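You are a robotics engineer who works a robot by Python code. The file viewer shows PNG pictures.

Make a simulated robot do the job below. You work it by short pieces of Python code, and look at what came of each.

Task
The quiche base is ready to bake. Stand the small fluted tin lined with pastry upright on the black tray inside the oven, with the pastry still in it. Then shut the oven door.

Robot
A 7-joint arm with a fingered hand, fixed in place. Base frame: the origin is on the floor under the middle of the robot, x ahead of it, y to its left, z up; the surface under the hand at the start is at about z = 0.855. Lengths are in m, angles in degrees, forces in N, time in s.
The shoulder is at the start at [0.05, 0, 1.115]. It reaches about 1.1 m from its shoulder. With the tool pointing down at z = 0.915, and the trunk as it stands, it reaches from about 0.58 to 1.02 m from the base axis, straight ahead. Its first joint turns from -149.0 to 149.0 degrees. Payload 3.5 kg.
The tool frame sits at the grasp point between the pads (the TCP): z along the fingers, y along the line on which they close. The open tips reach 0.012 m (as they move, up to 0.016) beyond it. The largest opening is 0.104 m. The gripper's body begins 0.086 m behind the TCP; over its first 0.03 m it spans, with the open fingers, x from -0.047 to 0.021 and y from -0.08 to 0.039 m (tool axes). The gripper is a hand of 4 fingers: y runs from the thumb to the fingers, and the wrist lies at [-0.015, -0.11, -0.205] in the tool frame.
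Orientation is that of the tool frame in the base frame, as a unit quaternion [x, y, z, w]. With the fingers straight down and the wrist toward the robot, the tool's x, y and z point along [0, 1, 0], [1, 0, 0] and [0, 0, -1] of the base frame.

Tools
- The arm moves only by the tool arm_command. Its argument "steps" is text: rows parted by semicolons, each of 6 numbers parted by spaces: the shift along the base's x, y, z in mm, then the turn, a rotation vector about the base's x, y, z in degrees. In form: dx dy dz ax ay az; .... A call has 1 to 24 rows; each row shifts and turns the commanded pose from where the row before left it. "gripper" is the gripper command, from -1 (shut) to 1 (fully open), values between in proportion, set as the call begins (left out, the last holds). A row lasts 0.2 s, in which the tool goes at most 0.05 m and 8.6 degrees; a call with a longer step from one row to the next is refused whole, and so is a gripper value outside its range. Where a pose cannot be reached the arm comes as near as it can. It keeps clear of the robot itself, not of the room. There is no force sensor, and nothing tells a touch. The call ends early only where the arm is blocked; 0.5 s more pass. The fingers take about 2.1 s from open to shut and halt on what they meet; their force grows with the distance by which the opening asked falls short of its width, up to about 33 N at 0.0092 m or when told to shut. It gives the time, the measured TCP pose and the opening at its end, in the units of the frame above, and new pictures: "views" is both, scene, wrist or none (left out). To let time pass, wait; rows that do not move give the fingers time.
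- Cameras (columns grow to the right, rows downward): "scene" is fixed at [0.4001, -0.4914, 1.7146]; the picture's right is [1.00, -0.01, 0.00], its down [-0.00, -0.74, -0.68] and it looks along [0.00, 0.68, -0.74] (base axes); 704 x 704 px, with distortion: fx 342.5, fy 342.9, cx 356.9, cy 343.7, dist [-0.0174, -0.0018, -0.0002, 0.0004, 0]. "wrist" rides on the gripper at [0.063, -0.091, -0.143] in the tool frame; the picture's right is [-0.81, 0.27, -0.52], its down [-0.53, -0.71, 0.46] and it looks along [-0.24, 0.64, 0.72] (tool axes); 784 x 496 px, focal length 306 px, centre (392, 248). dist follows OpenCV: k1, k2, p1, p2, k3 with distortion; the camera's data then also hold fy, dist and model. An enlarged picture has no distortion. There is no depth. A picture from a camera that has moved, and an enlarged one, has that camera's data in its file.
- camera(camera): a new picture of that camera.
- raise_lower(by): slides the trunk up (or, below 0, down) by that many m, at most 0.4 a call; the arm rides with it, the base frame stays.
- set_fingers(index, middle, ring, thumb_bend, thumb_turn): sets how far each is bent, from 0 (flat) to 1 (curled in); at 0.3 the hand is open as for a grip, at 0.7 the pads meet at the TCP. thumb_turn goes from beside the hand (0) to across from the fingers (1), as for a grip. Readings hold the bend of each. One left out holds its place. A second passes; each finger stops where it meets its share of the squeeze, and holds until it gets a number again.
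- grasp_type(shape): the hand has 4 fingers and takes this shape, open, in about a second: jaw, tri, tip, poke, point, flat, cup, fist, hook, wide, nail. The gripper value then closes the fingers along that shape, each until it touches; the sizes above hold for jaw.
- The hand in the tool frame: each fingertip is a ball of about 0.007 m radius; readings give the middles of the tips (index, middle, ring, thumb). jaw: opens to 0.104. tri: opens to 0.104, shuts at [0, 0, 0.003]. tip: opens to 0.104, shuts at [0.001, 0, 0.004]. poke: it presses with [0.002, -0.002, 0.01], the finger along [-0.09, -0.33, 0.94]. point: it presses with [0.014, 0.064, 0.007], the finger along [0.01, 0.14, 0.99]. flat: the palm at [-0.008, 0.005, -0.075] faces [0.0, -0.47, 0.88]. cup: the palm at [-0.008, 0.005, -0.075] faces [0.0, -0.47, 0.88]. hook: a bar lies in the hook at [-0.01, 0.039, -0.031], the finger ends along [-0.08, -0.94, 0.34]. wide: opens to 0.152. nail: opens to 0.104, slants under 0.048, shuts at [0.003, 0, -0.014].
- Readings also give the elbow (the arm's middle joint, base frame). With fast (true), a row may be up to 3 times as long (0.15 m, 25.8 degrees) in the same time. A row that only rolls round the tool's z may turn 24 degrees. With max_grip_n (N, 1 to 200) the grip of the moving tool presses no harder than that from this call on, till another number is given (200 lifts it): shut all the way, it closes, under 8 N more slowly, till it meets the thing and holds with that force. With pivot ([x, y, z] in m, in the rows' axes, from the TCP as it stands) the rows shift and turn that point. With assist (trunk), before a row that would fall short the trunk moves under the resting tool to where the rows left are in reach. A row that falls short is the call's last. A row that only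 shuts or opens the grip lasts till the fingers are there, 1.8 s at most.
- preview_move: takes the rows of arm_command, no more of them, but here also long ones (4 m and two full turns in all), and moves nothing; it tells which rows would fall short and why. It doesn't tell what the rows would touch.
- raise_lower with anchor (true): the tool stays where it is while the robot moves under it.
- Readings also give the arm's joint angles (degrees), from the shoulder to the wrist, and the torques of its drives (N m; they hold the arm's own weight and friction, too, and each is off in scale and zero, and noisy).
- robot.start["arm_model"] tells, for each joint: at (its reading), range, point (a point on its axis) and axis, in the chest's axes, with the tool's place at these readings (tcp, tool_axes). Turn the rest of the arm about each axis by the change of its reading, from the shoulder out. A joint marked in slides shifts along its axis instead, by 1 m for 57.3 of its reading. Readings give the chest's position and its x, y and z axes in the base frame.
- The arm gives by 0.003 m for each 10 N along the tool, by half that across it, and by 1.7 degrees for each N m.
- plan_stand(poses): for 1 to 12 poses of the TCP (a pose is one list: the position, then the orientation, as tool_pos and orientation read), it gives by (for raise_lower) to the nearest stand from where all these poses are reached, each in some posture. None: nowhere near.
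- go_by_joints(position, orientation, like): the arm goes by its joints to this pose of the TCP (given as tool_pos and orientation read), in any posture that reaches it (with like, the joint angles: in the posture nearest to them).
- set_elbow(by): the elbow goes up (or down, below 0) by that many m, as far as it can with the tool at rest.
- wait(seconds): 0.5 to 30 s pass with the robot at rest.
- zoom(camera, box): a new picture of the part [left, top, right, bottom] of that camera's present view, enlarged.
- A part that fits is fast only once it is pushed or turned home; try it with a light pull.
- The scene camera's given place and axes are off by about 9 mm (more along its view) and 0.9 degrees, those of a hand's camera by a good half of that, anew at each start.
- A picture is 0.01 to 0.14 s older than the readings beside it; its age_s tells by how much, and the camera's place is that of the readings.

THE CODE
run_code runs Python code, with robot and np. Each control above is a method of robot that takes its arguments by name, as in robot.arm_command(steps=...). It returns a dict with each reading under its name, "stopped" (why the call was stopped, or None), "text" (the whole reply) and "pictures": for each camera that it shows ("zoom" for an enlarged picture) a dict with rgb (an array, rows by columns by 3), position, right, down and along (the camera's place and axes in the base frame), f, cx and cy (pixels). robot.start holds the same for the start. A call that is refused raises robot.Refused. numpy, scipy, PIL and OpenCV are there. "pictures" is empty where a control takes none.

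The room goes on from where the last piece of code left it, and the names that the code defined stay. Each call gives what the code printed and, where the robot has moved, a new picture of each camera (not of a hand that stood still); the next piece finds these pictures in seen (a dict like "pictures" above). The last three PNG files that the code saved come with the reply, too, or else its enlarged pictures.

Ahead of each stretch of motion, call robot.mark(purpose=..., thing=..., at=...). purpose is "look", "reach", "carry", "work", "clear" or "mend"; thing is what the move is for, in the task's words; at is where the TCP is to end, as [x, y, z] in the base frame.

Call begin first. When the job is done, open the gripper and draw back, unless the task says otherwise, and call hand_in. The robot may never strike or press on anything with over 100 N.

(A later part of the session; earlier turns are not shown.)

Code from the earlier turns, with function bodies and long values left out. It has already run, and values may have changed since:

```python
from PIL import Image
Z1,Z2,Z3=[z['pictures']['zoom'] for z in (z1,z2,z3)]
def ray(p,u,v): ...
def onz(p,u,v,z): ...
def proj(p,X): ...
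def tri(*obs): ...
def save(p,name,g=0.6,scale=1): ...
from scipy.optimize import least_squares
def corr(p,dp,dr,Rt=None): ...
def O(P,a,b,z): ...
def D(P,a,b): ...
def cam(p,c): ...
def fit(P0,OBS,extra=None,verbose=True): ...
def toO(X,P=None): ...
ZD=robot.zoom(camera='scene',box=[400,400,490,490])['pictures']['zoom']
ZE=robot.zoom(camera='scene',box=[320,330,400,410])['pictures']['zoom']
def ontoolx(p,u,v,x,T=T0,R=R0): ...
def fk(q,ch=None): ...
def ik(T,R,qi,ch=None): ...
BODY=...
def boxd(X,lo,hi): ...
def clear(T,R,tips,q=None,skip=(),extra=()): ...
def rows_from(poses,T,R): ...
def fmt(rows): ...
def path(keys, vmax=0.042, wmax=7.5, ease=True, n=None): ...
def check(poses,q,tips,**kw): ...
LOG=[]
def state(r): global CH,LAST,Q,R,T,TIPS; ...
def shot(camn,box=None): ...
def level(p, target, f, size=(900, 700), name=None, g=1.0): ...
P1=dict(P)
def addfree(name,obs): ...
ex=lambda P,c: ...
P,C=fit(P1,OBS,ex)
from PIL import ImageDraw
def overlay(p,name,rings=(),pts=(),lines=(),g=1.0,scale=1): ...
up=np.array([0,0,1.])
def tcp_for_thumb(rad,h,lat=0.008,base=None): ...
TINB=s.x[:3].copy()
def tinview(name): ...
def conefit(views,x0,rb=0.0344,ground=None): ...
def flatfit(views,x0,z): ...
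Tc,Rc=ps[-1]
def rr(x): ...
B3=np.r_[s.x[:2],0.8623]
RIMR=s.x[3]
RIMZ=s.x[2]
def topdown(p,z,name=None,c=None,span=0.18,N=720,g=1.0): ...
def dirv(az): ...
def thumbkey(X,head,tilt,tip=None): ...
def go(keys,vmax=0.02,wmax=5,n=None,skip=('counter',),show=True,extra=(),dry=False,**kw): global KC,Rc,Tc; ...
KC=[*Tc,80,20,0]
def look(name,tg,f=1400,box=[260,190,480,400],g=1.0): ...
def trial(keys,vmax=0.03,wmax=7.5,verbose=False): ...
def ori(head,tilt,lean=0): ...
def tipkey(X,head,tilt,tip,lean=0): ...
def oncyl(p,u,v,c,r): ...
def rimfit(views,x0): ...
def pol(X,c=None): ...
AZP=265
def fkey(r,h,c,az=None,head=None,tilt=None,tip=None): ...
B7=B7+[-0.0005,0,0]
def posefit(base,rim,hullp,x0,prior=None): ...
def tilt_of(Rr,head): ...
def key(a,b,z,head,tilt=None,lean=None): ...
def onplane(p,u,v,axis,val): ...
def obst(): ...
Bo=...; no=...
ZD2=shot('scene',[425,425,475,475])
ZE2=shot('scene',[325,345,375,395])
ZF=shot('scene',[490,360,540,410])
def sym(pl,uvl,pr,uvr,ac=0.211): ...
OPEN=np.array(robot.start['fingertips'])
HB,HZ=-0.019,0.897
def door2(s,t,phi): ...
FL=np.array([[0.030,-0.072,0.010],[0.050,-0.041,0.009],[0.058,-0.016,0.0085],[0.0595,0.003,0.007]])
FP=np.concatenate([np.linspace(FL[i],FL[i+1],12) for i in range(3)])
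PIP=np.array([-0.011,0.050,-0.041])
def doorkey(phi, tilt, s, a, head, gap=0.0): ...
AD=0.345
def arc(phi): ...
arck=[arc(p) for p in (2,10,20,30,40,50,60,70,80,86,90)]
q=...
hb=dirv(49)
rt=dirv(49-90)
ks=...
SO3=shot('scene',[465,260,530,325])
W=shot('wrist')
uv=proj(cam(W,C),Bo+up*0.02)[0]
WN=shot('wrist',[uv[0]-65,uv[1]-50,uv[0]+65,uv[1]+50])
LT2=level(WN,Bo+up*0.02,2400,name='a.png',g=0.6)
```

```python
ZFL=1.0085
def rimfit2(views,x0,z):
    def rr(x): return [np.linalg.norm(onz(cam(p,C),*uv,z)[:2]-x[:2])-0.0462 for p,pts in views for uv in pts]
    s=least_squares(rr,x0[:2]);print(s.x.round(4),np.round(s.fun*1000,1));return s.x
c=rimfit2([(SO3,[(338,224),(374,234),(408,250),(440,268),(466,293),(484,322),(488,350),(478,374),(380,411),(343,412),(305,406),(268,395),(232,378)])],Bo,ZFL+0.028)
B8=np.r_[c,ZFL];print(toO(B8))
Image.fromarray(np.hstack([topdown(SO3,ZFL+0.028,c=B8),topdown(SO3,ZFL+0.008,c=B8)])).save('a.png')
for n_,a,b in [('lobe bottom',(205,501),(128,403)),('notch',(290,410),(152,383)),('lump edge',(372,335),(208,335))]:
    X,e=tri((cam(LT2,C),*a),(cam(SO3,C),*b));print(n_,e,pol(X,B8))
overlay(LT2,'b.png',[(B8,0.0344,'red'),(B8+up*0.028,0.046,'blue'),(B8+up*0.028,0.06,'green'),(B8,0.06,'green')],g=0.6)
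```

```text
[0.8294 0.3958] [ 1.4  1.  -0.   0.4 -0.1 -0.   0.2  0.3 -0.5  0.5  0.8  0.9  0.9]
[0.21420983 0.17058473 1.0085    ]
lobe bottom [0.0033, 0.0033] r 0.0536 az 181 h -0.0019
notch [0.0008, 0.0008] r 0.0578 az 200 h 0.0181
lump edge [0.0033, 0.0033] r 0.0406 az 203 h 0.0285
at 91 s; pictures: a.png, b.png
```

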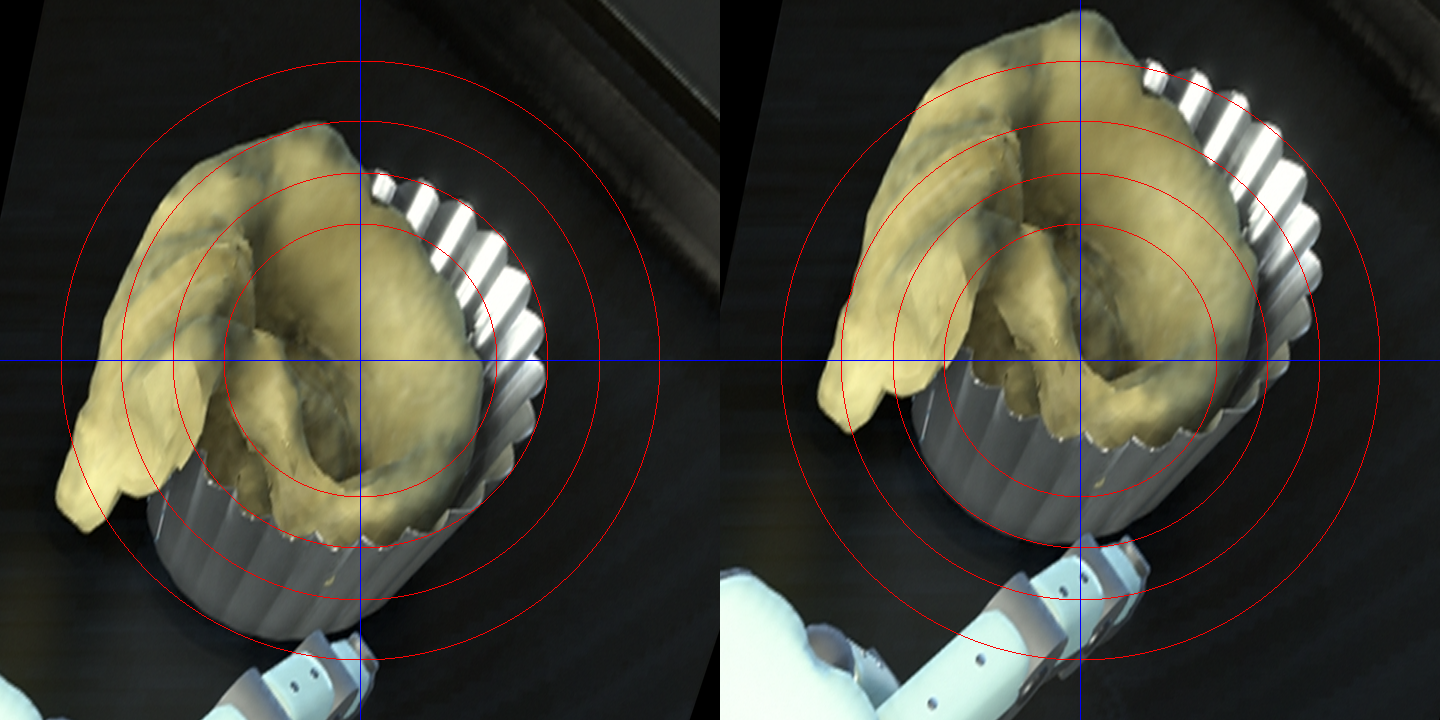

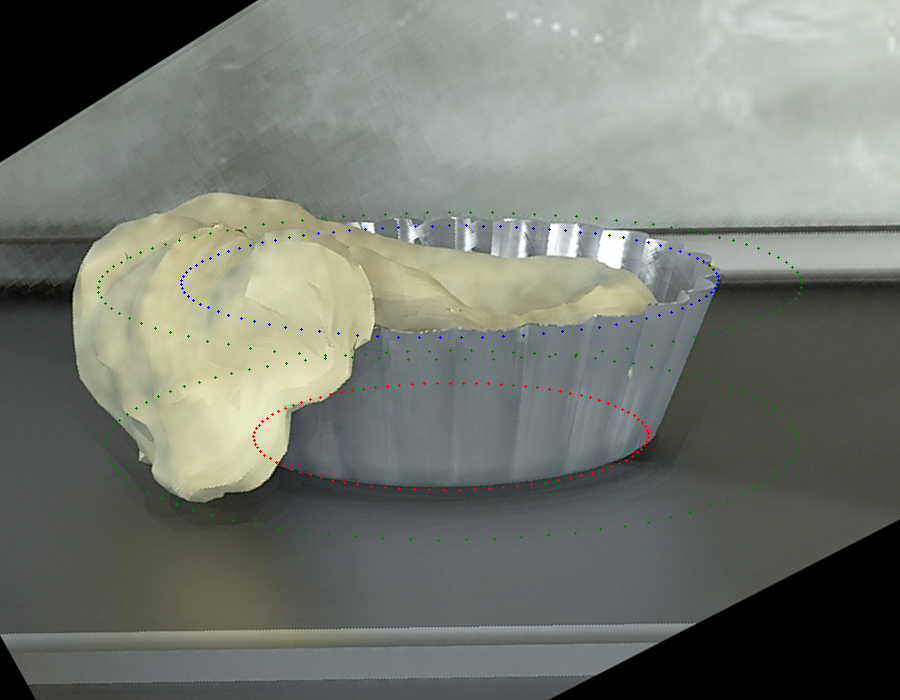

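```python
AD=0.36
def arc(phi,gap=0.0):
    u=np.clip((phi-2)/88,0,1.05);return doorkey(phi,62-50*u,0.311+0.008*u,AD,37+8*min(u,1),gap)
kpre=arc(2,0.016)
kout=list(kpre);kout[:3]=np.array(kpre[:3])-dirv(45)*0.082+up*0.012
ksA=[[*O(P,0.345,-0.22,1.045),41,50,0],[*O(P,0.365,-0.37,0.975),38,58,0],[*O(P,0.362,-0.402,0.87),37,61,0],kout,kpre]
TIPS_now=TIPS.copy();TIPS=OPEN.copy()
ps=path([KC]+ksA,vmax=0.04,wmax=7);print(len(ps))
fx=[([x,p[0],p[1]],p[2]) for x in(0.006,-0.028) for p in FP[::4]]
qq=check(ps,Q,OPEN,extra=fx)
print(robot.preview_move(steps=fmt(rows_from(ps,Tc,Rc)))['text'])
allp=ps[2::3]+[ps[-1]]+[(np.array(k[:3]),ori(*k[3:])) for k in [arc(p) for p in(2,10,18,25,32,40,50,60,70,80,90)]]
print(robot.preview_move(steps=fmt(rows_from(allp,Tc,Rc)))['text'])
TIPS=TIPS_now
```

```text
18
[ 0.278 -0.081  1.074] [ -1.  94.   3.   3.  71. -46. -71.] 5.8 (np.float64(0.092), 'x', 'top')
[ 0.292 -0.104  1.072] [  2.  93.   3.   3.  74. -47. -75.] 5.2 (np.float64(0.094), 'tip2', 'right')
[ 0.31  -0.137  1.066] [  6.  92.   2.   2.  79. -50. -80.] 4.5 (np.float64(0.091), 'tip3', 'door')
[ 0.326 -0.171  1.058] [ 11.  90.   2.   2.  83. -53. -85.] 3.8 (np.float64(0.082), 'tip3', 'door')
[ 0.34  -0.206  1.049] [ 15.  88.   2.   2.  87. -57. -90.] 3.3 (np.float64(0.072), 'tip3', 'door')
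[ 0.351 -0.241  1.039] [ 20.  86.   1.   1.  90. -60. -94.] 2.8 (np.float64(0.06), 'tip3', 'door')
[ 0.358 -0.277  1.027] [ 25.  83.   1.   1.  93. -65. -98.] 2.3 (np.float64(0.048), 'tip3', 'door')
[ 0.362 -0.313  1.014] [  29.   80.    1.    1.   96.  -69. -101.] 1.9 (np.float64(0.033), 'tip3', 'door')
[ 0.365 -0.347  0.996] [  34.   77.    1.    1.   98.  -74. -105.] 1.7 (np.float64(0.031), 'tip3', 'door')
[ 0.365 -0.374  0.969] [  37.   72.    1.    1.  100.  -78. -110.] 1.8 (np.float64(0.049), 'tip3', 'door')
[ 0.364 -0.389  0.933] [  40.   67.    1.    1.  101.  -81. -115.] 2.4 (np.float64(0.052), 'tip0', 'door')
[ 0.364 -0.398  0.896] [  41.   62.    2.    2.  102.  -83. -119.] 3.3 (np.float64(0.022), 'tip0', 'door')
[ 0.361 -0.403  0.858] [  41.   58.    2.    2.  103.  -85. -124.] 4.3 (np.float64(0.017), 'tip0', 'door')
[ 0.357 -0.403  0.82 ] [  42.   53.    3.    3.  104.  -86. -128.] 5.4 (np.float64(0.018), 'tip0', 'handle')
[ 0.35  -0.396  0.784] [  40.   50.    3.    3.  105.  -86. -132.] 6.4 (np.float64(0.024), 'tip0', 'handle')
[ 0.349 -0.358  0.777] [  35.   49.    3.    3.  109.  -82. -133.] 6.9 (np.float64(0.015), 'x', 'handle')
[ 0.35  -0.332  0.776] [  31.   50.    4.    4.  111.  -80. -134.] 7.2 (np.float64(0.012), 'x', 'handle')
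[ 0.351 -0.318  0.776] [  29.   50.    4.    4.  112.  -78. -134.] 7.4 (np.float64(0.011), 'body4', 'handle')
every row is in reach
fingertips at the last pose, as now bent (base frame): [[0.584, -0.037, 0.785], [0.595, -0.051, 0.785], [0.622, -0.054, 0.851], [0.576, -0.055, 0.759]]
every row is in reach
fingertips at the last pose, as now bent (base frame): [[0.721, 0.103, 1.165], [0.733, 0.091, 1.165], [0.791, 0.123, 1.192], [0.705, 0.075, 1.161]]
at 91 s; pictures: scene, wrist
```

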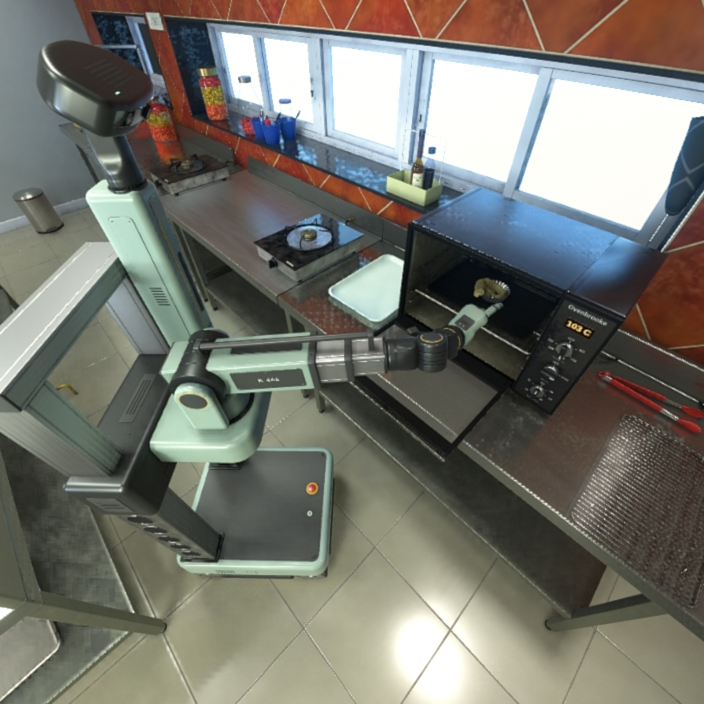

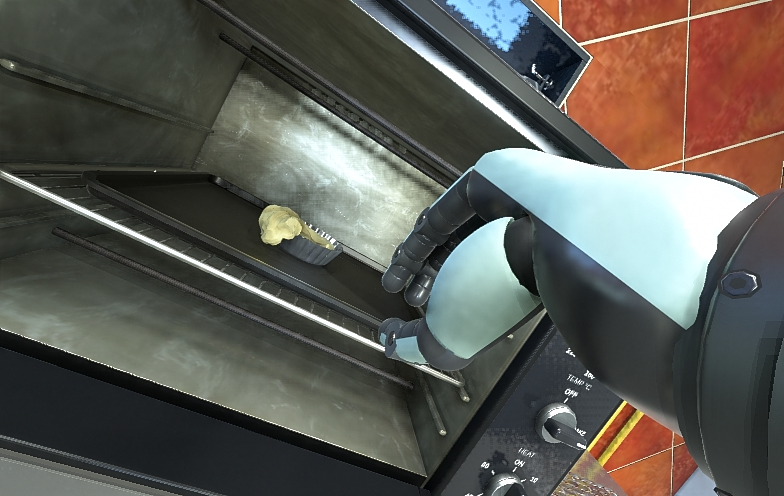

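```python
import inspect
print(KC)
for k in ksA: print(np.round(k,3))
for p in (2,10,18,25,32,40,50,60,70,80,86,90):
    k=arc(p); print(p,np.round(k,3), np.round(toO(np.array(k[:3])),3))
r=robot.camera(camera='scene'); ps=r['pictures']['scene']
r=robot.camera(camera='wrist'); pw=r['pictures']['wrist']
from PIL import Image
Image.fromarray(ps['rgb']).resize((1056,1056)).save('s.png')
Image.fromarray(pw['rgb']).save('w.png')
```

```text
[np.float64(0.6986889378906833), np.float64(0.186321309941879), np.float64(1.075), 44, 42, 3]
[6.460e-01 2.700e-02 1.045e+00 4.100e+01 5.000e+01 0.000e+00]
[ 0.554 -0.093  0.975 38.    58.     0.   ]
[ 0.529 -0.113  0.87  37.    61.     0.   ]
[ 0.522 -0.104  0.788 37.    62.     0.   ]
[ 5.80e-01 -4.60e-02  7.76e-01  3.70e+01  6.20e+01  0.00e+00]
2 [ 5.81e-01 -4.60e-02  7.91e-01  3.70e+01  6.20e+01  0.00e+00] [ 0.351 -0.318  0.791]
10 [ 5.7400e-01 -5.1000e-02  8.3500e-01  3.7727e+01  5.7455e+01  0.0000e+00] [ 0.35  -0.326  0.835]
18 [ 0.572 -0.053  0.879 38.455 52.909  0.   ] [ 0.349 -0.329  0.879]
25 [ 0.573 -0.05   0.916 39.091 48.932  0.   ] [ 0.349 -0.326  0.916]
32 [ 0.578 -0.045  0.953 39.727 44.955  0.   ] [ 0.348 -0.319  0.953]
40 [ 5.8700e-01 -3.6000e-02  9.9300e-01  4.0455e+01  4.0409e+01  0.0000e+00] [ 0.348 -0.306  0.993]
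50 [ 6.0300e-01 -1.9000e-02  1.0400e+00  4.1364e+01  3.4727e+01  0.0000e+00] [ 0.348 -0.282  1.04 ]
60 [6.2500e-01 3.0000e-03 1.0810e+00 4.2273e+01 2.9045e+01 0.0000e+00] [ 0.348 -0.252  1.081]
70 [6.5200e-01 2.9000e-02 1.1170e+00 4.3182e+01 2.3364e+01 0.0000e+00] [ 0.348 -0.214  1.117]
80 [ 0.682  0.059  1.145 44.091 17.682  0.   ] [ 0.348 -0.172  1.145]
86 [ 0.702  0.078  1.158 44.636 14.273  0.   ] [ 0.349 -0.144  1.158]
90 [ 0.716  0.091  1.166 45.    12.     0.   ] [ 0.349 -0.125  1.166]
at 91 s; pictures: s.png, w.png
```

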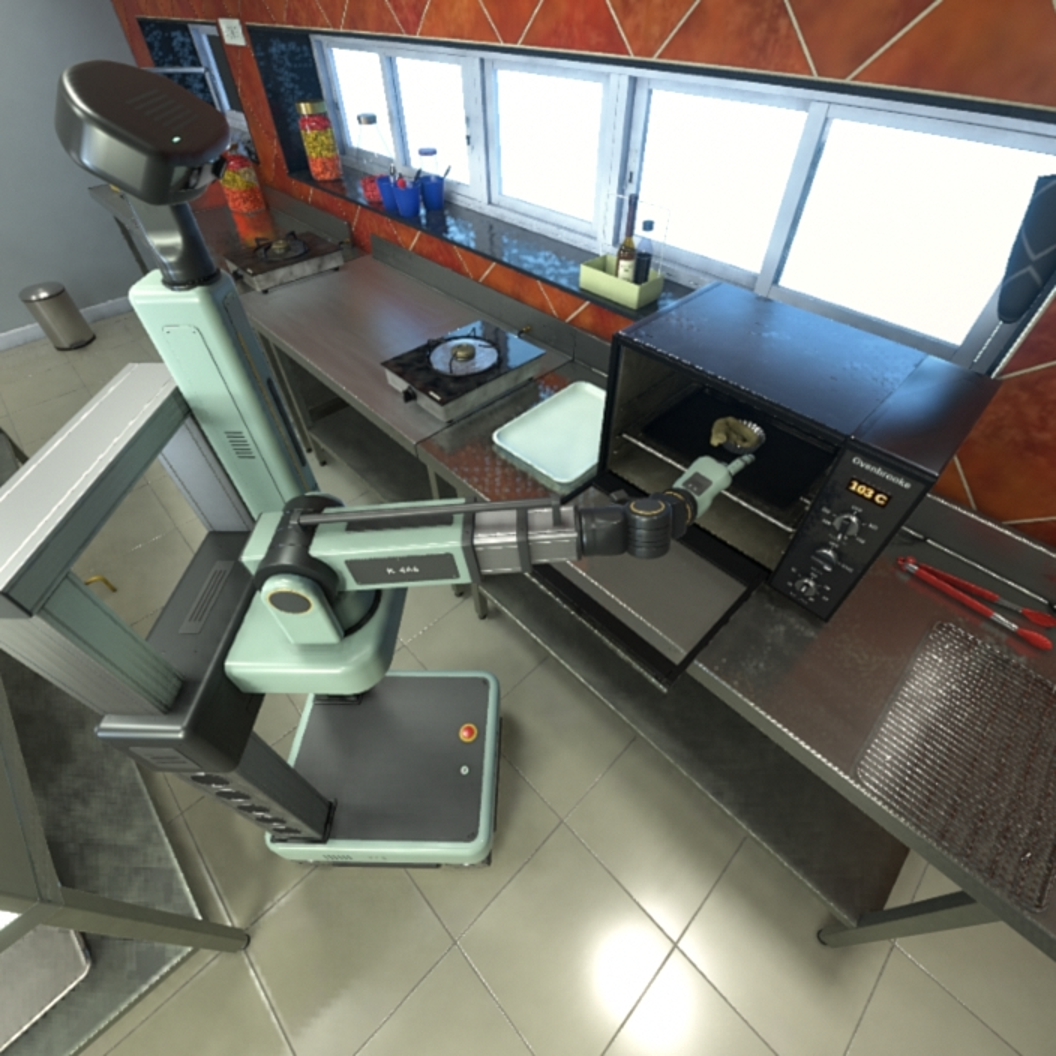

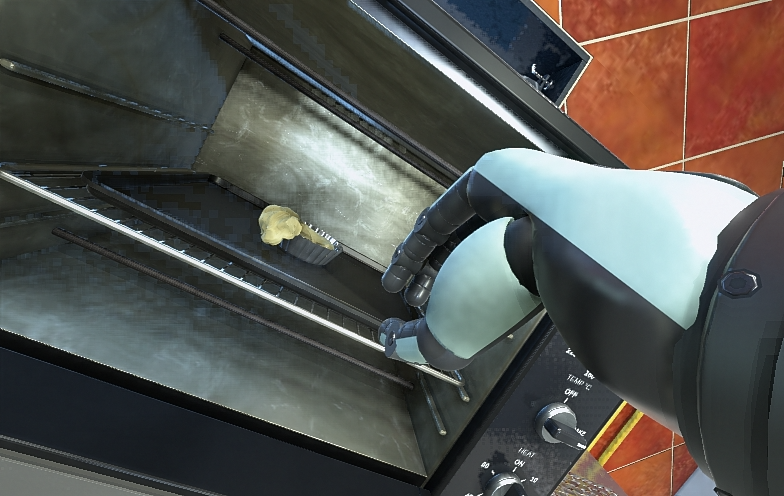

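```python
z1=robot.zoom(camera='scene',box=[455,255,535,325])['pictures']['zoom']
z2=robot.zoom(camera='wrist',box=[240,185,360,280])['pictures']['zoom']
Image.fromarray(z1['rgb']).save('z1.png');Image.fromarray(z2['rgb']).save('z2.png')
```

```text
at 91 s; pictures: z1.png, z2.png
```

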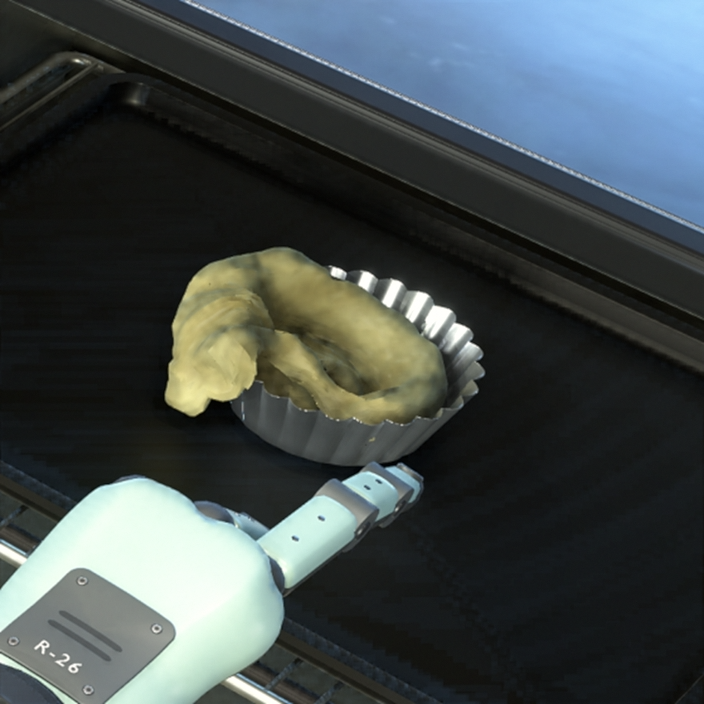

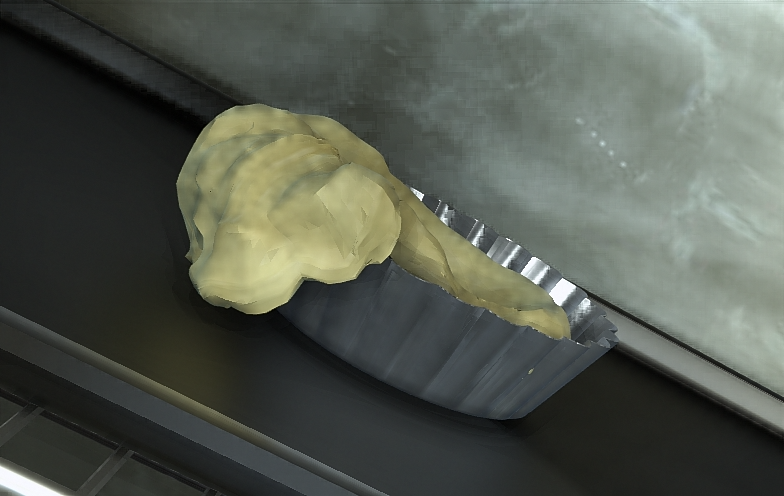

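```python
names=[k for k in globals() if not k.startswith('_')]
print(names)
print('B3',B3)
print(BODY); print(TIPS)
import os
print(sorted([(round(os.path.getmtime(f)),f) for f in os.listdir('.') if f.endswith('.png')]))
print(os.getcwd())
```

```text
['robot', 'np', 'seen', 'json', 'c', 'p', 'Image', 'z1', 'z2', 'z3', 'z', 'cv2', 'Rot', 'S0', 'W0', 'Z1', 'Z2', 'Z3', 'ray', 'onz', 'proj', 'tri', 'save', 'Z4', 'WZ1', 'WZ2', 'pts', 'k', 'o', 'R0', 't', 'X', 'ZH', 'ZB', 'ZA', 'am', 'ch', 'least_squares', 'corr', 'P0', 'O', 'D', 'OBS', 'tipsW', 'uv', 'cam', 'fit', 'P', 'C', 'ZT', 'cZ1', 'toO', 'ZD', 'ZE', 'T0', 'ontoolx', 'n', 'x', 'WZ3', 'ZR', 'AM', 'CH', 'q0', 'PT', 'AX', 'RNG', 'Rm0', 'fk', 'ik', 'ori', 'BODY', 'boxd', 'obst', 'clear', 'rows_from', 'fmt', 'CubicSpline', 'PchipInterpolator', 'path', 'check', 'tin', 'HEAD', 'TILT', 'hd', 'Tg', 'Tpre', 'keys', 'ps', 'qq', 'rows', 'pv', 'LOG', 'state', 'shot', 'LAST', 'T', 'R', 'Q', 'TIPS', 'ZH2', 'Tc', 'Rc', 'W1', 'S1', 'WT', 'level', 'WT2', 'LT', 'ST', 'S2', 'W2', 'W3', 'a', 'b', 'P1', 'addfree', 'ex', 'bL', 'bS', 'rr', 's', 'ImageDraw', 'TINB', 'overlay', 'up', 'rings', 'Rg', 'lf', 'tcp_for_thumb', 'Tmid', 'WU', 'LU', 'bU', 'e', 'd', 'SW', 'LV', 'r', 'LW', 'SG', 'TINT', 'UPT', 'key', 'th', 'TINS', 'k0', 'a0', 'b0', 'z0', 'k1', 'ps2', 'tinview', 'LX', 'WX', 'LY', 'SX', 'bX', 'conefit', 'B', 'u', 'ang', 'E', 'ax', 'Pp', 'f', 'LA', 'LB', 'LC', 'bB', 'B2', 'rg', 'flatfit', 'LD', 'LE', 'Wa', 'Wb', 'LF', 'LG', 'LH', 'Tl', 'WI', 'LI', 'SI', 'rimI', 'rimS', 'B3', 'RIMR', 'RIMZ', 'pol', 'n_', 'topdown', 'WI2', 'dirv', 'tipH', 'H', 'tl', 'Rr', 'Tt', 'q', 'thumbkey', 'go', 'KC', 'WJ', 'LJ', 'ks', 'look', 'LK', 'SK', 'AZ', 'k2', 'k3', 'cS', 'trial', 'tm', 'k2b', 'tipkey', 'k2c', 'sc', 'W', 'WL', 'LL', 'WM', 'SM', 'B4', 'low', 'off',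 'oncyl', 'rimfit', 'B5s', 'B5w', 'B5', 'best', 'hs', 'LEAN', 'im', 'B6', 'B7w', 'B7s', 'B7', 'AZP', 'fm', 'fkey', 'qs', 'h', 'WN', 'LN', 'LO', 'Tpick', 'Rpick', 'LP', 'Wc', 'posefit', 'Bc', 'nc', 'Wd', 'LQ', 'Rprev', 'Tprev', 'v', 'nv', 'sag', 'NT', 'tilt_of', 'TH', 'e1', 'e2', 'kA', 'keysB', 'We', 'Wf', 'WO', 'SO', 'WO1', 'WO2', 'cw', 'onplane', 'offz', 'Wg', 'LR', 'Bo', 'no', 'LS', 'SO2', 'ZD2', 'ZE2', 'ZF', 'sym', 'OPEN', 'HB', 'HZ', 'door2', 'FL', 'FP', 'PIP', 'doorkey', 'AD', 'arc', 'arck', 'hb', 'rt', 'SO3', 'LT2', 'ZFL', 'rimfit2', 'B8', 'kpre', 'kout', 'ksA', 'TIPS_now', 'fx', 'allp', 'inspect', 'pw']
B3 [0.4536738 0.5896612 0.8623   ]
[([-0.015, -0.11, -0.205], 0.06), ([-0.015, -0.075, -0.16], 0.05), ([-0.015, -0.05, -0.125], 0.04), ([-0.012, -0.01, -0.1], 0.035), ([-0.012, 0.025, -0.08], 0.03), ([0.063, -0.091, -0.143], 0.03), ([0, -0.03, -0.08], 0.018)]
[[ 0.0053  0.0125  0.0034]
 [-0.0114  0.0114  0.0043]
 [-0.0298  0.0803 -0.0087]
 [-0.0025 -0.0192  0.001 ]]
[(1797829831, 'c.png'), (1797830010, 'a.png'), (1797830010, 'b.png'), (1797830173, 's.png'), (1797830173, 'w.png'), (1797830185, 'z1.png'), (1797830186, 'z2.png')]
/workdir/runs/start0
at 91 s; pictures: none, as the robot has not moved
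```

```python
print(RIMR,RIMZ,B8,Bo,no,TINB,B7,AZP,P,P1)
print(len(LOG), type(LOG[0]) if len(LOG) else None)
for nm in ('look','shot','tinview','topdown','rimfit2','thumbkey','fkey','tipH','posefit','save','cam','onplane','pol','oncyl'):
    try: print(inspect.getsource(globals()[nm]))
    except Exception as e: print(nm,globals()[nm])
def montage(lst,name,w=480,cols=3):
    ims=[]
    for nm in lst:
        im=Image.fromarray(globals()[nm]['rgb']).convert('RGB');im=im.resize((w,int(w*im.height/im.width)));ImageDraw.Draw(im).text((5,5),nm,fill=(255,0,0));ims.append(im)
    h=max(i.height for i in ims);rows=(len(ims)+cols-1)//cols
    M=Image.new('RGB',(w*cols,h*rows))
    for i,im in enumerate(ims): M.paste(im,((i%cols)*w,(i//cols)*h))
    M.save(name)
montage(['LT','LV','LW','LX','LA','LD','LF','LH','LI'],'a.png')
montage(['LJ','LK','LL','LN','LO','LP','LQ','LR','LS'],'b.png')
montage(['ST','SI','SK','SM','SO','SO3'],'c.png')
```

```text
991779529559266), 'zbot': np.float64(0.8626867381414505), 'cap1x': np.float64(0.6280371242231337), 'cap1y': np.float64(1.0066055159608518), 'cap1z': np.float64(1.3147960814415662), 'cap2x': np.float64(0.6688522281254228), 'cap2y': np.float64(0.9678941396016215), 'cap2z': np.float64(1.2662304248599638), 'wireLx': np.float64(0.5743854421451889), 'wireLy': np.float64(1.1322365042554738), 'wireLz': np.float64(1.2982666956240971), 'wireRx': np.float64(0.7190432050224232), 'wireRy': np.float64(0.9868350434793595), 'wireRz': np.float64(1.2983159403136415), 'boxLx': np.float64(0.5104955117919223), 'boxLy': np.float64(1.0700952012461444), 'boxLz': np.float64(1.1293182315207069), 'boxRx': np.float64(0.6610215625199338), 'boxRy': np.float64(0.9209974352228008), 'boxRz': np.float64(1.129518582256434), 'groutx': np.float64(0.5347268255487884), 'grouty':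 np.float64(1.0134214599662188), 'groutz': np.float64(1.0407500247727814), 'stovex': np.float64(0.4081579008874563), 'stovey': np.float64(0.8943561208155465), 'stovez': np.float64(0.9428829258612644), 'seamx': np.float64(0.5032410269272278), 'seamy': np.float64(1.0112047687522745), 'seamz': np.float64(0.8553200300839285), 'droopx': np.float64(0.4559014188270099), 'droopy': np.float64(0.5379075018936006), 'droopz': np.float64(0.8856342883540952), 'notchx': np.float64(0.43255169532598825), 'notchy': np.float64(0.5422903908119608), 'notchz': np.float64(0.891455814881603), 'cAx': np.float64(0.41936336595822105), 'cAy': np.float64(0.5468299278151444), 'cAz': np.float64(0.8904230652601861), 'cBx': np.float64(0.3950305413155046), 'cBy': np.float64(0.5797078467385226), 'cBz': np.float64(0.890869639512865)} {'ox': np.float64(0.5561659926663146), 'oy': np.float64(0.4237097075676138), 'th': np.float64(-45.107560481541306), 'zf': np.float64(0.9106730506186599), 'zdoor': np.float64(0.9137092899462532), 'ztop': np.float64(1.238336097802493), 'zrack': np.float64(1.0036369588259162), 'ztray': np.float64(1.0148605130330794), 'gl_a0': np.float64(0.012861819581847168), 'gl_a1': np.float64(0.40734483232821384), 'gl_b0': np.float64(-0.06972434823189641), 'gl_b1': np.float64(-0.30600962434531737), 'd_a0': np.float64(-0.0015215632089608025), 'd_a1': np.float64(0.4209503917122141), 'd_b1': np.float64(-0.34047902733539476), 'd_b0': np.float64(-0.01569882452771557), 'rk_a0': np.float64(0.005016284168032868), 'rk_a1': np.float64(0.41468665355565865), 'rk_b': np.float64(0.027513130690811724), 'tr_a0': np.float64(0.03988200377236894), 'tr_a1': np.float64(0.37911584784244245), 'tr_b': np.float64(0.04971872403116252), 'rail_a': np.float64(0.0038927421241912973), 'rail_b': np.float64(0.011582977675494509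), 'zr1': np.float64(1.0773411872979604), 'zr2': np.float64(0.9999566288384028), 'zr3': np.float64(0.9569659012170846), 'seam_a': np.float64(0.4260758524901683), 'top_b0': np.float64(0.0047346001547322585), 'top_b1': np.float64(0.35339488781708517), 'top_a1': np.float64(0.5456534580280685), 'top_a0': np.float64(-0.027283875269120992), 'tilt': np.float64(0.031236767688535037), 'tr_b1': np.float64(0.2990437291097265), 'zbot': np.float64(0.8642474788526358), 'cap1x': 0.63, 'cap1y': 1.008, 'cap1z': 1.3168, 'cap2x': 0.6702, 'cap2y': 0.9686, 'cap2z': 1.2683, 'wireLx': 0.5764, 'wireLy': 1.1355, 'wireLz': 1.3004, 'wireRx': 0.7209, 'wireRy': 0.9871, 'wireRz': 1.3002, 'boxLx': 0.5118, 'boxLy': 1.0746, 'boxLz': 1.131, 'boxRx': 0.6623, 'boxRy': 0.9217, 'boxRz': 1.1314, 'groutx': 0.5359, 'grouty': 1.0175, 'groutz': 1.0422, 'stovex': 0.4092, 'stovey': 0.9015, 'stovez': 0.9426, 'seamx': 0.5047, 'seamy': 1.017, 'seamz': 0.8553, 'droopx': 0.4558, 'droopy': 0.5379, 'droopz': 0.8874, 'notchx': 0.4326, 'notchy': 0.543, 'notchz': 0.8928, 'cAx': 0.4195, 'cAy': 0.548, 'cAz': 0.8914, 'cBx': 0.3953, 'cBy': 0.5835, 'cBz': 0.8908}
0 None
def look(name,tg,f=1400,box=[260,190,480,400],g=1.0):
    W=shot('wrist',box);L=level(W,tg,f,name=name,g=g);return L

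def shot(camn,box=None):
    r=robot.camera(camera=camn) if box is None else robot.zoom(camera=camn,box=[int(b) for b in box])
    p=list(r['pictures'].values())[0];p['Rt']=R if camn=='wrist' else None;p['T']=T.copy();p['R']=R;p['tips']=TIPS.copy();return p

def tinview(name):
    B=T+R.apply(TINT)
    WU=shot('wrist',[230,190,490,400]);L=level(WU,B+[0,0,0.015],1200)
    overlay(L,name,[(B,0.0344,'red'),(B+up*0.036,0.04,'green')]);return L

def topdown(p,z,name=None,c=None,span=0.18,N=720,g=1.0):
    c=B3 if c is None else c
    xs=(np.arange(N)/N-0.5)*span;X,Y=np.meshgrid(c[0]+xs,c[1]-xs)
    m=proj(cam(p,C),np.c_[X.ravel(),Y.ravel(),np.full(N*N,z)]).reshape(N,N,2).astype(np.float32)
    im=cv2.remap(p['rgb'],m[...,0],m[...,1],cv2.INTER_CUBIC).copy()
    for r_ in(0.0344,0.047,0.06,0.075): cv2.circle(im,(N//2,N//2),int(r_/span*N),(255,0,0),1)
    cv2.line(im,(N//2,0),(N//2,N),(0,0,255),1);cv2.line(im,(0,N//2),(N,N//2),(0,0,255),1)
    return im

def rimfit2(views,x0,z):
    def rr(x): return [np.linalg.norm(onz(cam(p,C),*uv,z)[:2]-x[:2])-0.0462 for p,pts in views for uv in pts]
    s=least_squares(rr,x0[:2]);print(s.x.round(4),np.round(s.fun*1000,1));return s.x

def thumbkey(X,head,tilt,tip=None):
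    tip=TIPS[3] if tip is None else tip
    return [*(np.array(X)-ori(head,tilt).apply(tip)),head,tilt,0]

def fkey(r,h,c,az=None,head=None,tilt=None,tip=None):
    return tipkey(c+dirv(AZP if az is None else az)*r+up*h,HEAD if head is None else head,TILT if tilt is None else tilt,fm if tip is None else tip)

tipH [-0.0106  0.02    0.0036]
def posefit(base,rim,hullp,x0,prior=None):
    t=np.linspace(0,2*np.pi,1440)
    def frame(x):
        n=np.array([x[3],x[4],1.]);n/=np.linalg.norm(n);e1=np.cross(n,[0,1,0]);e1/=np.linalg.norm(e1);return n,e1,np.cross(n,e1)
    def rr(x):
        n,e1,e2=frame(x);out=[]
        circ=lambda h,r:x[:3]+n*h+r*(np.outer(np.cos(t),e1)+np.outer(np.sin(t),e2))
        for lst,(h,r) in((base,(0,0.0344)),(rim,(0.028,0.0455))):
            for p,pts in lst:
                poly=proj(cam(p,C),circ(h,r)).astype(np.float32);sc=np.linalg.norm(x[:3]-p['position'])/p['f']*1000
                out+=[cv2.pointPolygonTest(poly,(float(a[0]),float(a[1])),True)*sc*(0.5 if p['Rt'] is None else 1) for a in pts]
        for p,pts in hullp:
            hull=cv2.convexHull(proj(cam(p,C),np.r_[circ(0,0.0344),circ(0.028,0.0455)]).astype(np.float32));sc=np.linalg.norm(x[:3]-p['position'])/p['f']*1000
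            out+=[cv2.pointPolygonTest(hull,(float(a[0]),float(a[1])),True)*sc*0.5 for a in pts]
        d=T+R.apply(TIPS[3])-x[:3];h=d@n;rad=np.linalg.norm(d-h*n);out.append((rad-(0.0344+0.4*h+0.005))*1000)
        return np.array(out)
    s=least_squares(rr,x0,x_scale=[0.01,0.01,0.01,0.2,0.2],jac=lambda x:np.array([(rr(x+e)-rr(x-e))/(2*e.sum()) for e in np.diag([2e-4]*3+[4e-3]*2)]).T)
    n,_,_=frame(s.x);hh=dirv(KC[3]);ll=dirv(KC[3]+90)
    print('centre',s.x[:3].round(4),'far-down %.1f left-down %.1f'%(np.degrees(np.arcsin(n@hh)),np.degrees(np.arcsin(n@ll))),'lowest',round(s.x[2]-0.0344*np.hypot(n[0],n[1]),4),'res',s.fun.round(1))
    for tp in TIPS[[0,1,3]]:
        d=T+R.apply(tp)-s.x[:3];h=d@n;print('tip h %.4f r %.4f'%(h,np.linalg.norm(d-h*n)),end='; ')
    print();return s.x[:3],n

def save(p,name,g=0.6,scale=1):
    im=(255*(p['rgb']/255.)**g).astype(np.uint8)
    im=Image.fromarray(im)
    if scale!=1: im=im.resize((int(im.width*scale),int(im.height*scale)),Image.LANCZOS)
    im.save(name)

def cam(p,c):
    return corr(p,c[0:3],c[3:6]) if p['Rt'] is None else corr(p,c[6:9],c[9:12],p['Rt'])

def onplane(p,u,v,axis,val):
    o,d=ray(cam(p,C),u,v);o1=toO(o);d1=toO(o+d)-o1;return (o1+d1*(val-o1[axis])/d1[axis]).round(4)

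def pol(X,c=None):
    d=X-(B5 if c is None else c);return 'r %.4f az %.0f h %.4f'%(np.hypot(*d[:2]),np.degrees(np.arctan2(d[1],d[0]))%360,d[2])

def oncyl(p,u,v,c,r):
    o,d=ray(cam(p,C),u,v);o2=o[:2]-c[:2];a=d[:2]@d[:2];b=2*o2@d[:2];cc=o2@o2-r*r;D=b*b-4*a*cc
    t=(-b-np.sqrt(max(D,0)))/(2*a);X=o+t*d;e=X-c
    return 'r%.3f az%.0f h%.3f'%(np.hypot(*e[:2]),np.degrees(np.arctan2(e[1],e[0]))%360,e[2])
at 91 s; pictures: a.png, b.png, c.png
```

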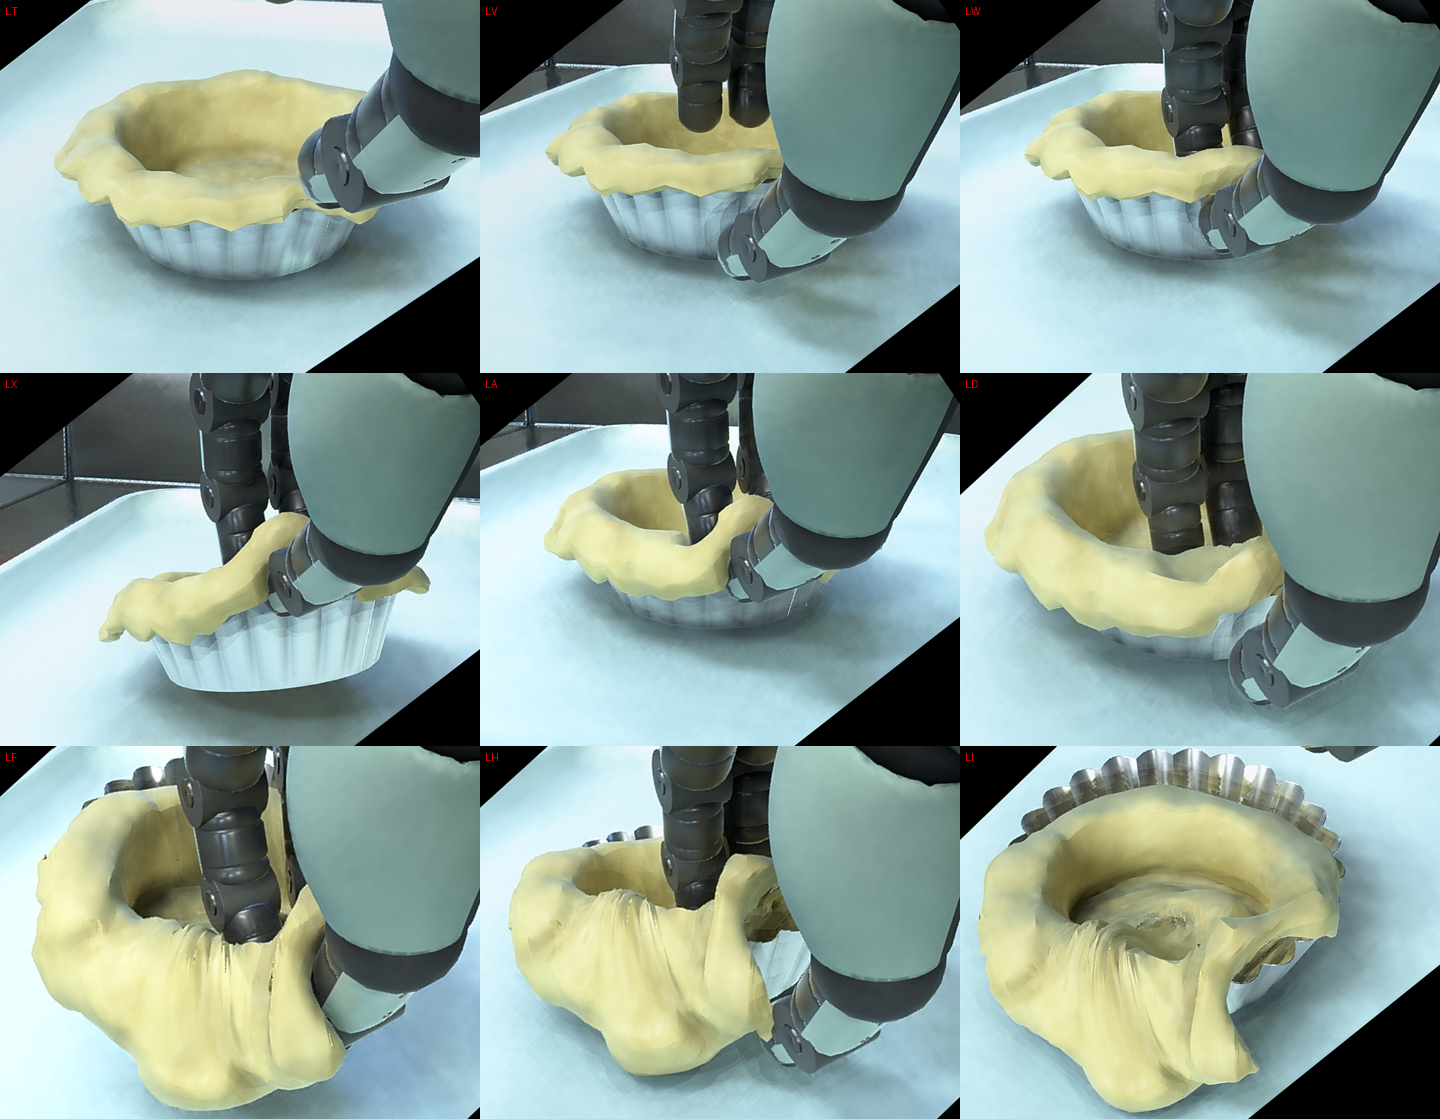

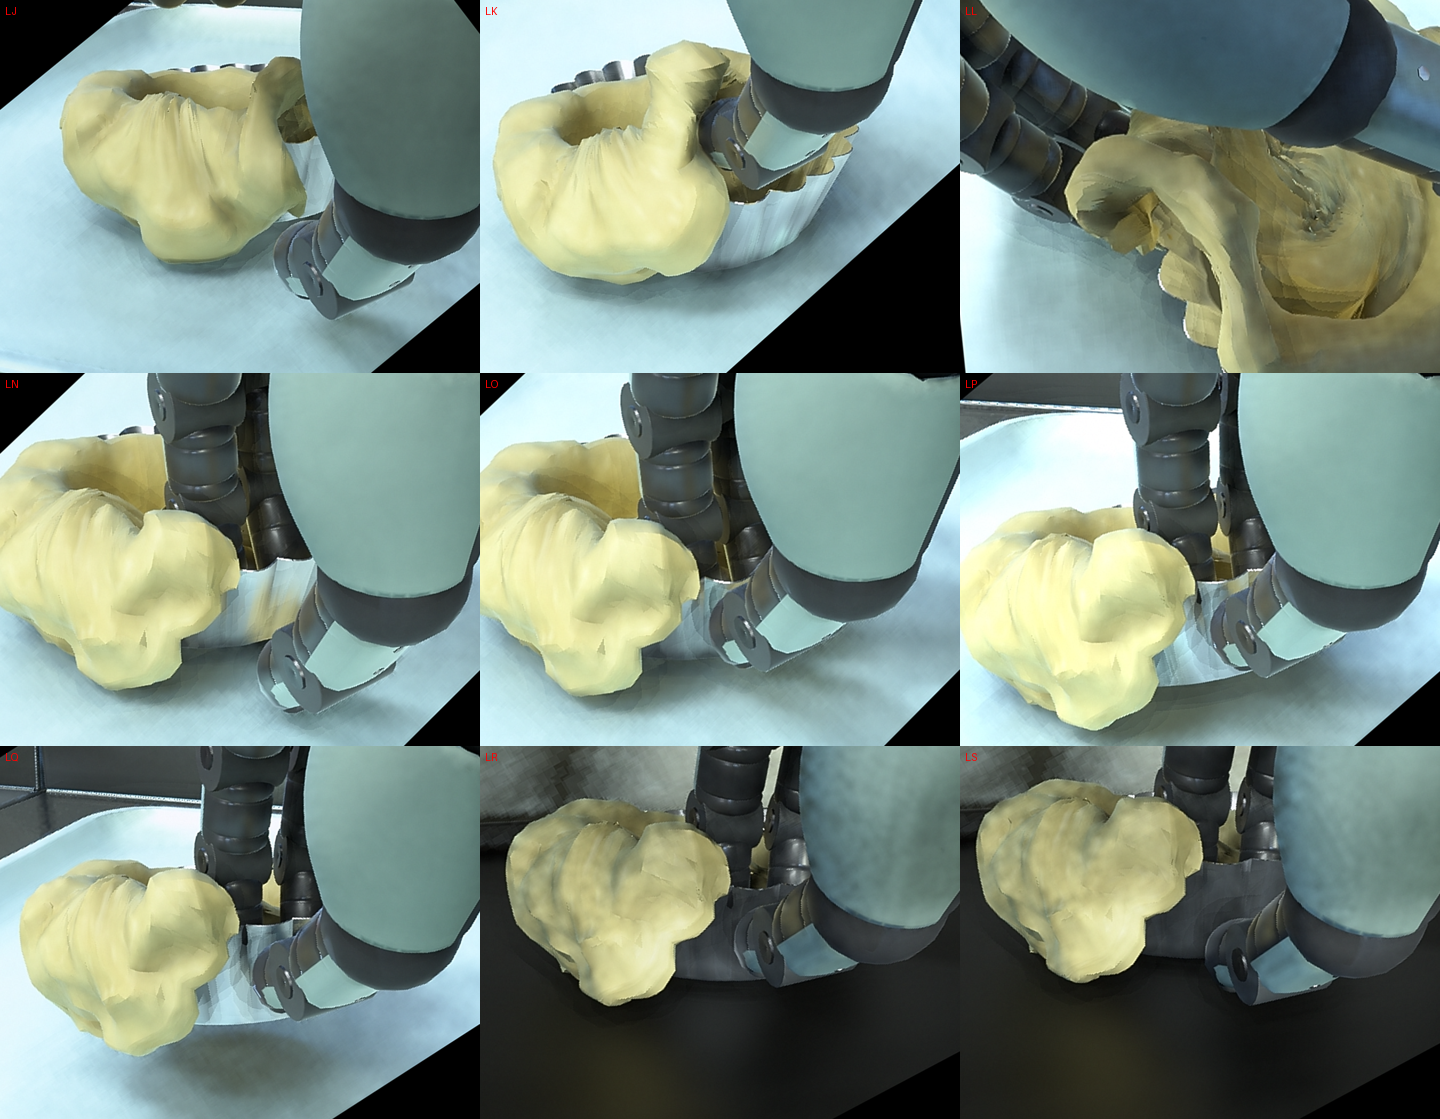

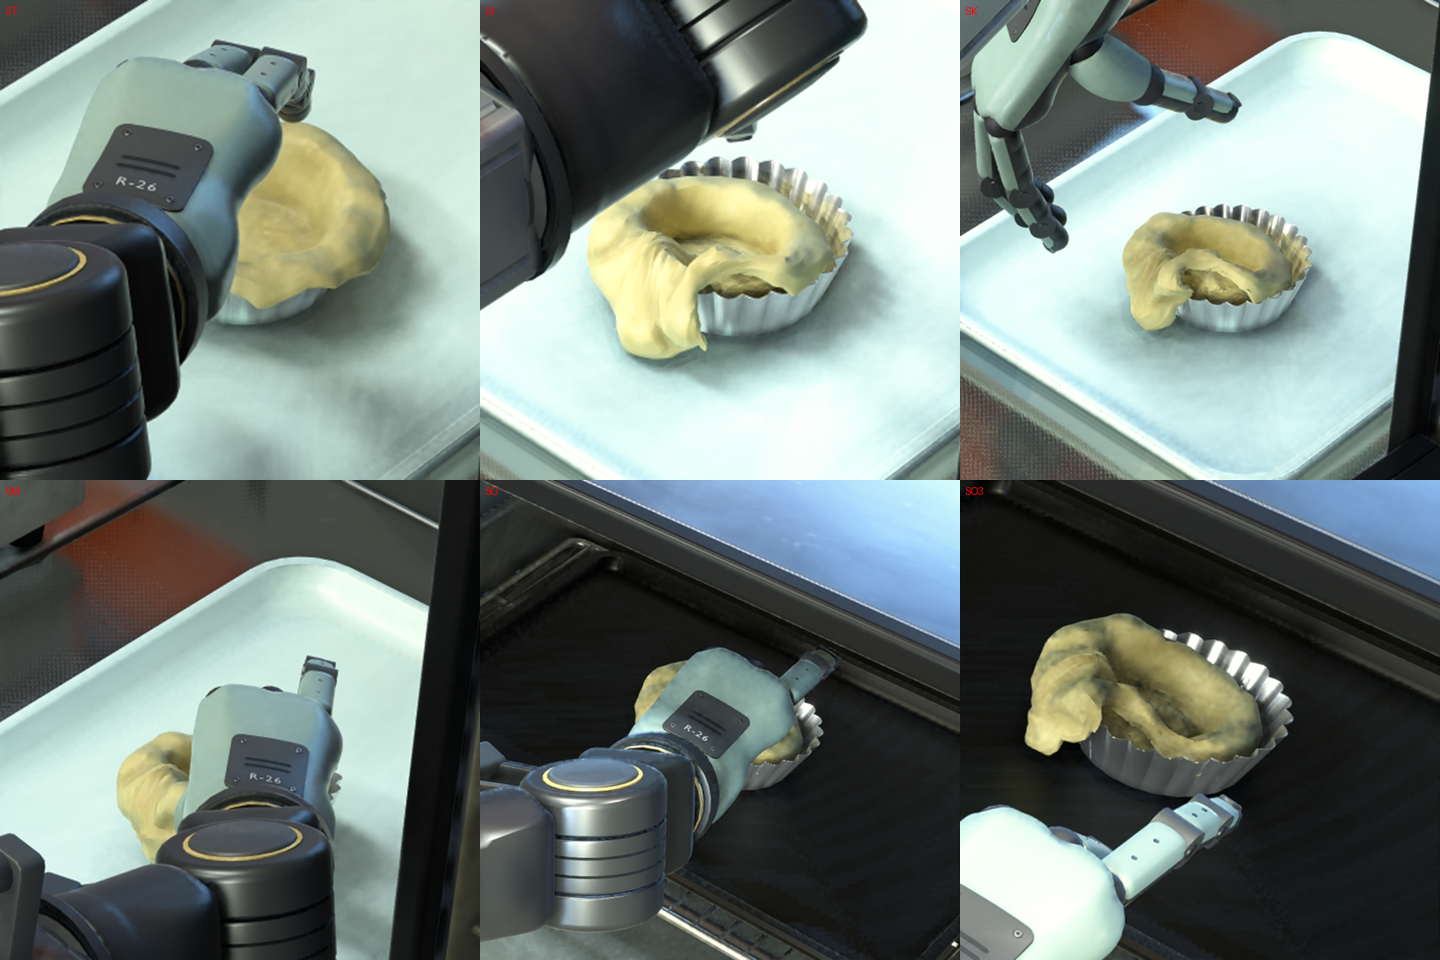

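```python
bv=dirv(45)
ksB=[list(k) for k in ksA]
for i,m in ((1,0.006),(2,0.010),(3,0.006)):
    ksB[i][:3]=list(np.array(ksB[i][:3])-bv*m)
for k in ksB: print(np.round(toO(np.array(k[:3])),3),k[3:])
ps=path([KC]+ksB,vmax=0.04,wmax=7)
q=Q.copy()
for a_,b_ in ps:
    q=ik(a_,b_,q)
    print(np.round(toO(a_),3),q.round(0),clear(a_,b_,OPEN,skip=(),extra=[([0.006,f[0],f[1]],f[2]) for f in FP]+[([-0.028,f[0],f[1]],f[2]) for f in FP]))
print(len(ps),robot.preview_move(steps=fmt(rows_from(ps,Tc,Rc)))['text'])
print(PIP,FL)
```

```text
[ 0.345 -0.22   1.045] [41, 50, 0]
[ 0.365 -0.376  0.975] [38, 58, 0]
[ 0.362 -0.412  0.87 ] [37, 61, 0]
[ 0.351 -0.406  0.788] [np.float64(37.0), np.float64(62.0), 0]
[ 0.351 -0.318  0.776] [np.float64(37.0), np.float64(62.0), 0]
[ 0.278 -0.081  1.074] [ -1.  94.   3.   3.  71. -46. -71.] (np.float64(0.092), 'x', 'top')
[ 0.292 -0.105  1.071] [  2.  93.   3.   3.  74. -47. -75.] (np.float64(0.093), 'tip2', 'right')
[ 0.311 -0.139  1.065] [  7.  92.   2.   2.  79. -50. -80.] (np.float64(0.091), 'tip3', 'door')
[ 0.327 -0.174  1.057] [ 11.  90.   2.   2.  83. -53. -86.] (np.float64(0.082), 'tip3', 'door')
[ 0.341 -0.209  1.048] [ 16.  88.   2.   2.  87. -57. -90.] (np.float64(0.071), 'tip3', 'door')
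[ 0.352 -0.245  1.038] [ 20.  86.   1.   1.  91. -61. -94.] (np.float64(0.059), 'tip3', 'door')
[ 0.359 -0.282  1.026] [ 25.  83.   1.   1.  93. -65. -98.] (np.float64(0.047), 'tip3', 'door')
[ 0.363 -0.319  1.012] [  30.   80.    1.    1.   96.  -70. -101.] (np.float64(0.032), 'tip3', 'door')
[ 0.365 -0.354  0.994] [  35.   77.    1.    1.   98.  -75. -105.] (np.float64(0.036), 'tip3', 'door')
[ 0.365 -0.381  0.967] [  39.   72.    1.    1.  100.  -79. -110.] (np.float64(0.056), 'tip3', 'door')
[ 0.364 -0.398  0.932] [  41.   67.    1.    1.  101.  -82. -115.] (np.float64(0.053), 'tip0', 'door')
[ 0.363 -0.409  0.894] [  42.   62.    2.    2.  102.  -84. -120.] (np.float64(0.029), 'tip0', 'door')
[ 0.361 -0.412  0.855] [  43.   57.    2.    2.  102.  -86. -124.] (np.float64(0.027), 'tip0', 'door')
[ 0.357 -0.411  0.816] [  43.   53.    3.    3.  103.  -87. -128.] (np.float64(0.026), 'tip0', 'handle')
[ 0.349 -0.398  0.783] [  41.   49.    3.    3.  105.  -87. -132.] (np.float64(0.026), 'tip0', 'handle')
[ 0.349 -0.359  0.777] [  35.   49.    3.    3.  109.  -83. -133.] (np.float64(0.015), 'x', 'handle')
[ 0.35  -0.332  0.776] [  31.   50.    4.    4.  111.  -80. -134.] (np.float64(0.012), 'x', 'handle')
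[ 0.351 -0.318  0.776] [  29.   50.    4.    4.  112.  -78. -134.] (np.float64(0.011), 'body4', 'handle')
18 every row is in reach
fingertips at the last pose, as now bent (base frame): [[0.585, -0.037, 0.785], [0.595, -0.051, 0.785], [0.623, -0.054, 0.851], [0.576, -0.055, 0.759]]
[-0.011  0.05  -0.041] [[ 0.03   -0.072   0.01  ]
 [ 0.05   -0.041   0.009 ]
 [ 0.058  -0.016   0.0085]
 [ 0.0595  0.003   0.007 ]]
at 91 s; pictures: scene, wrist
```

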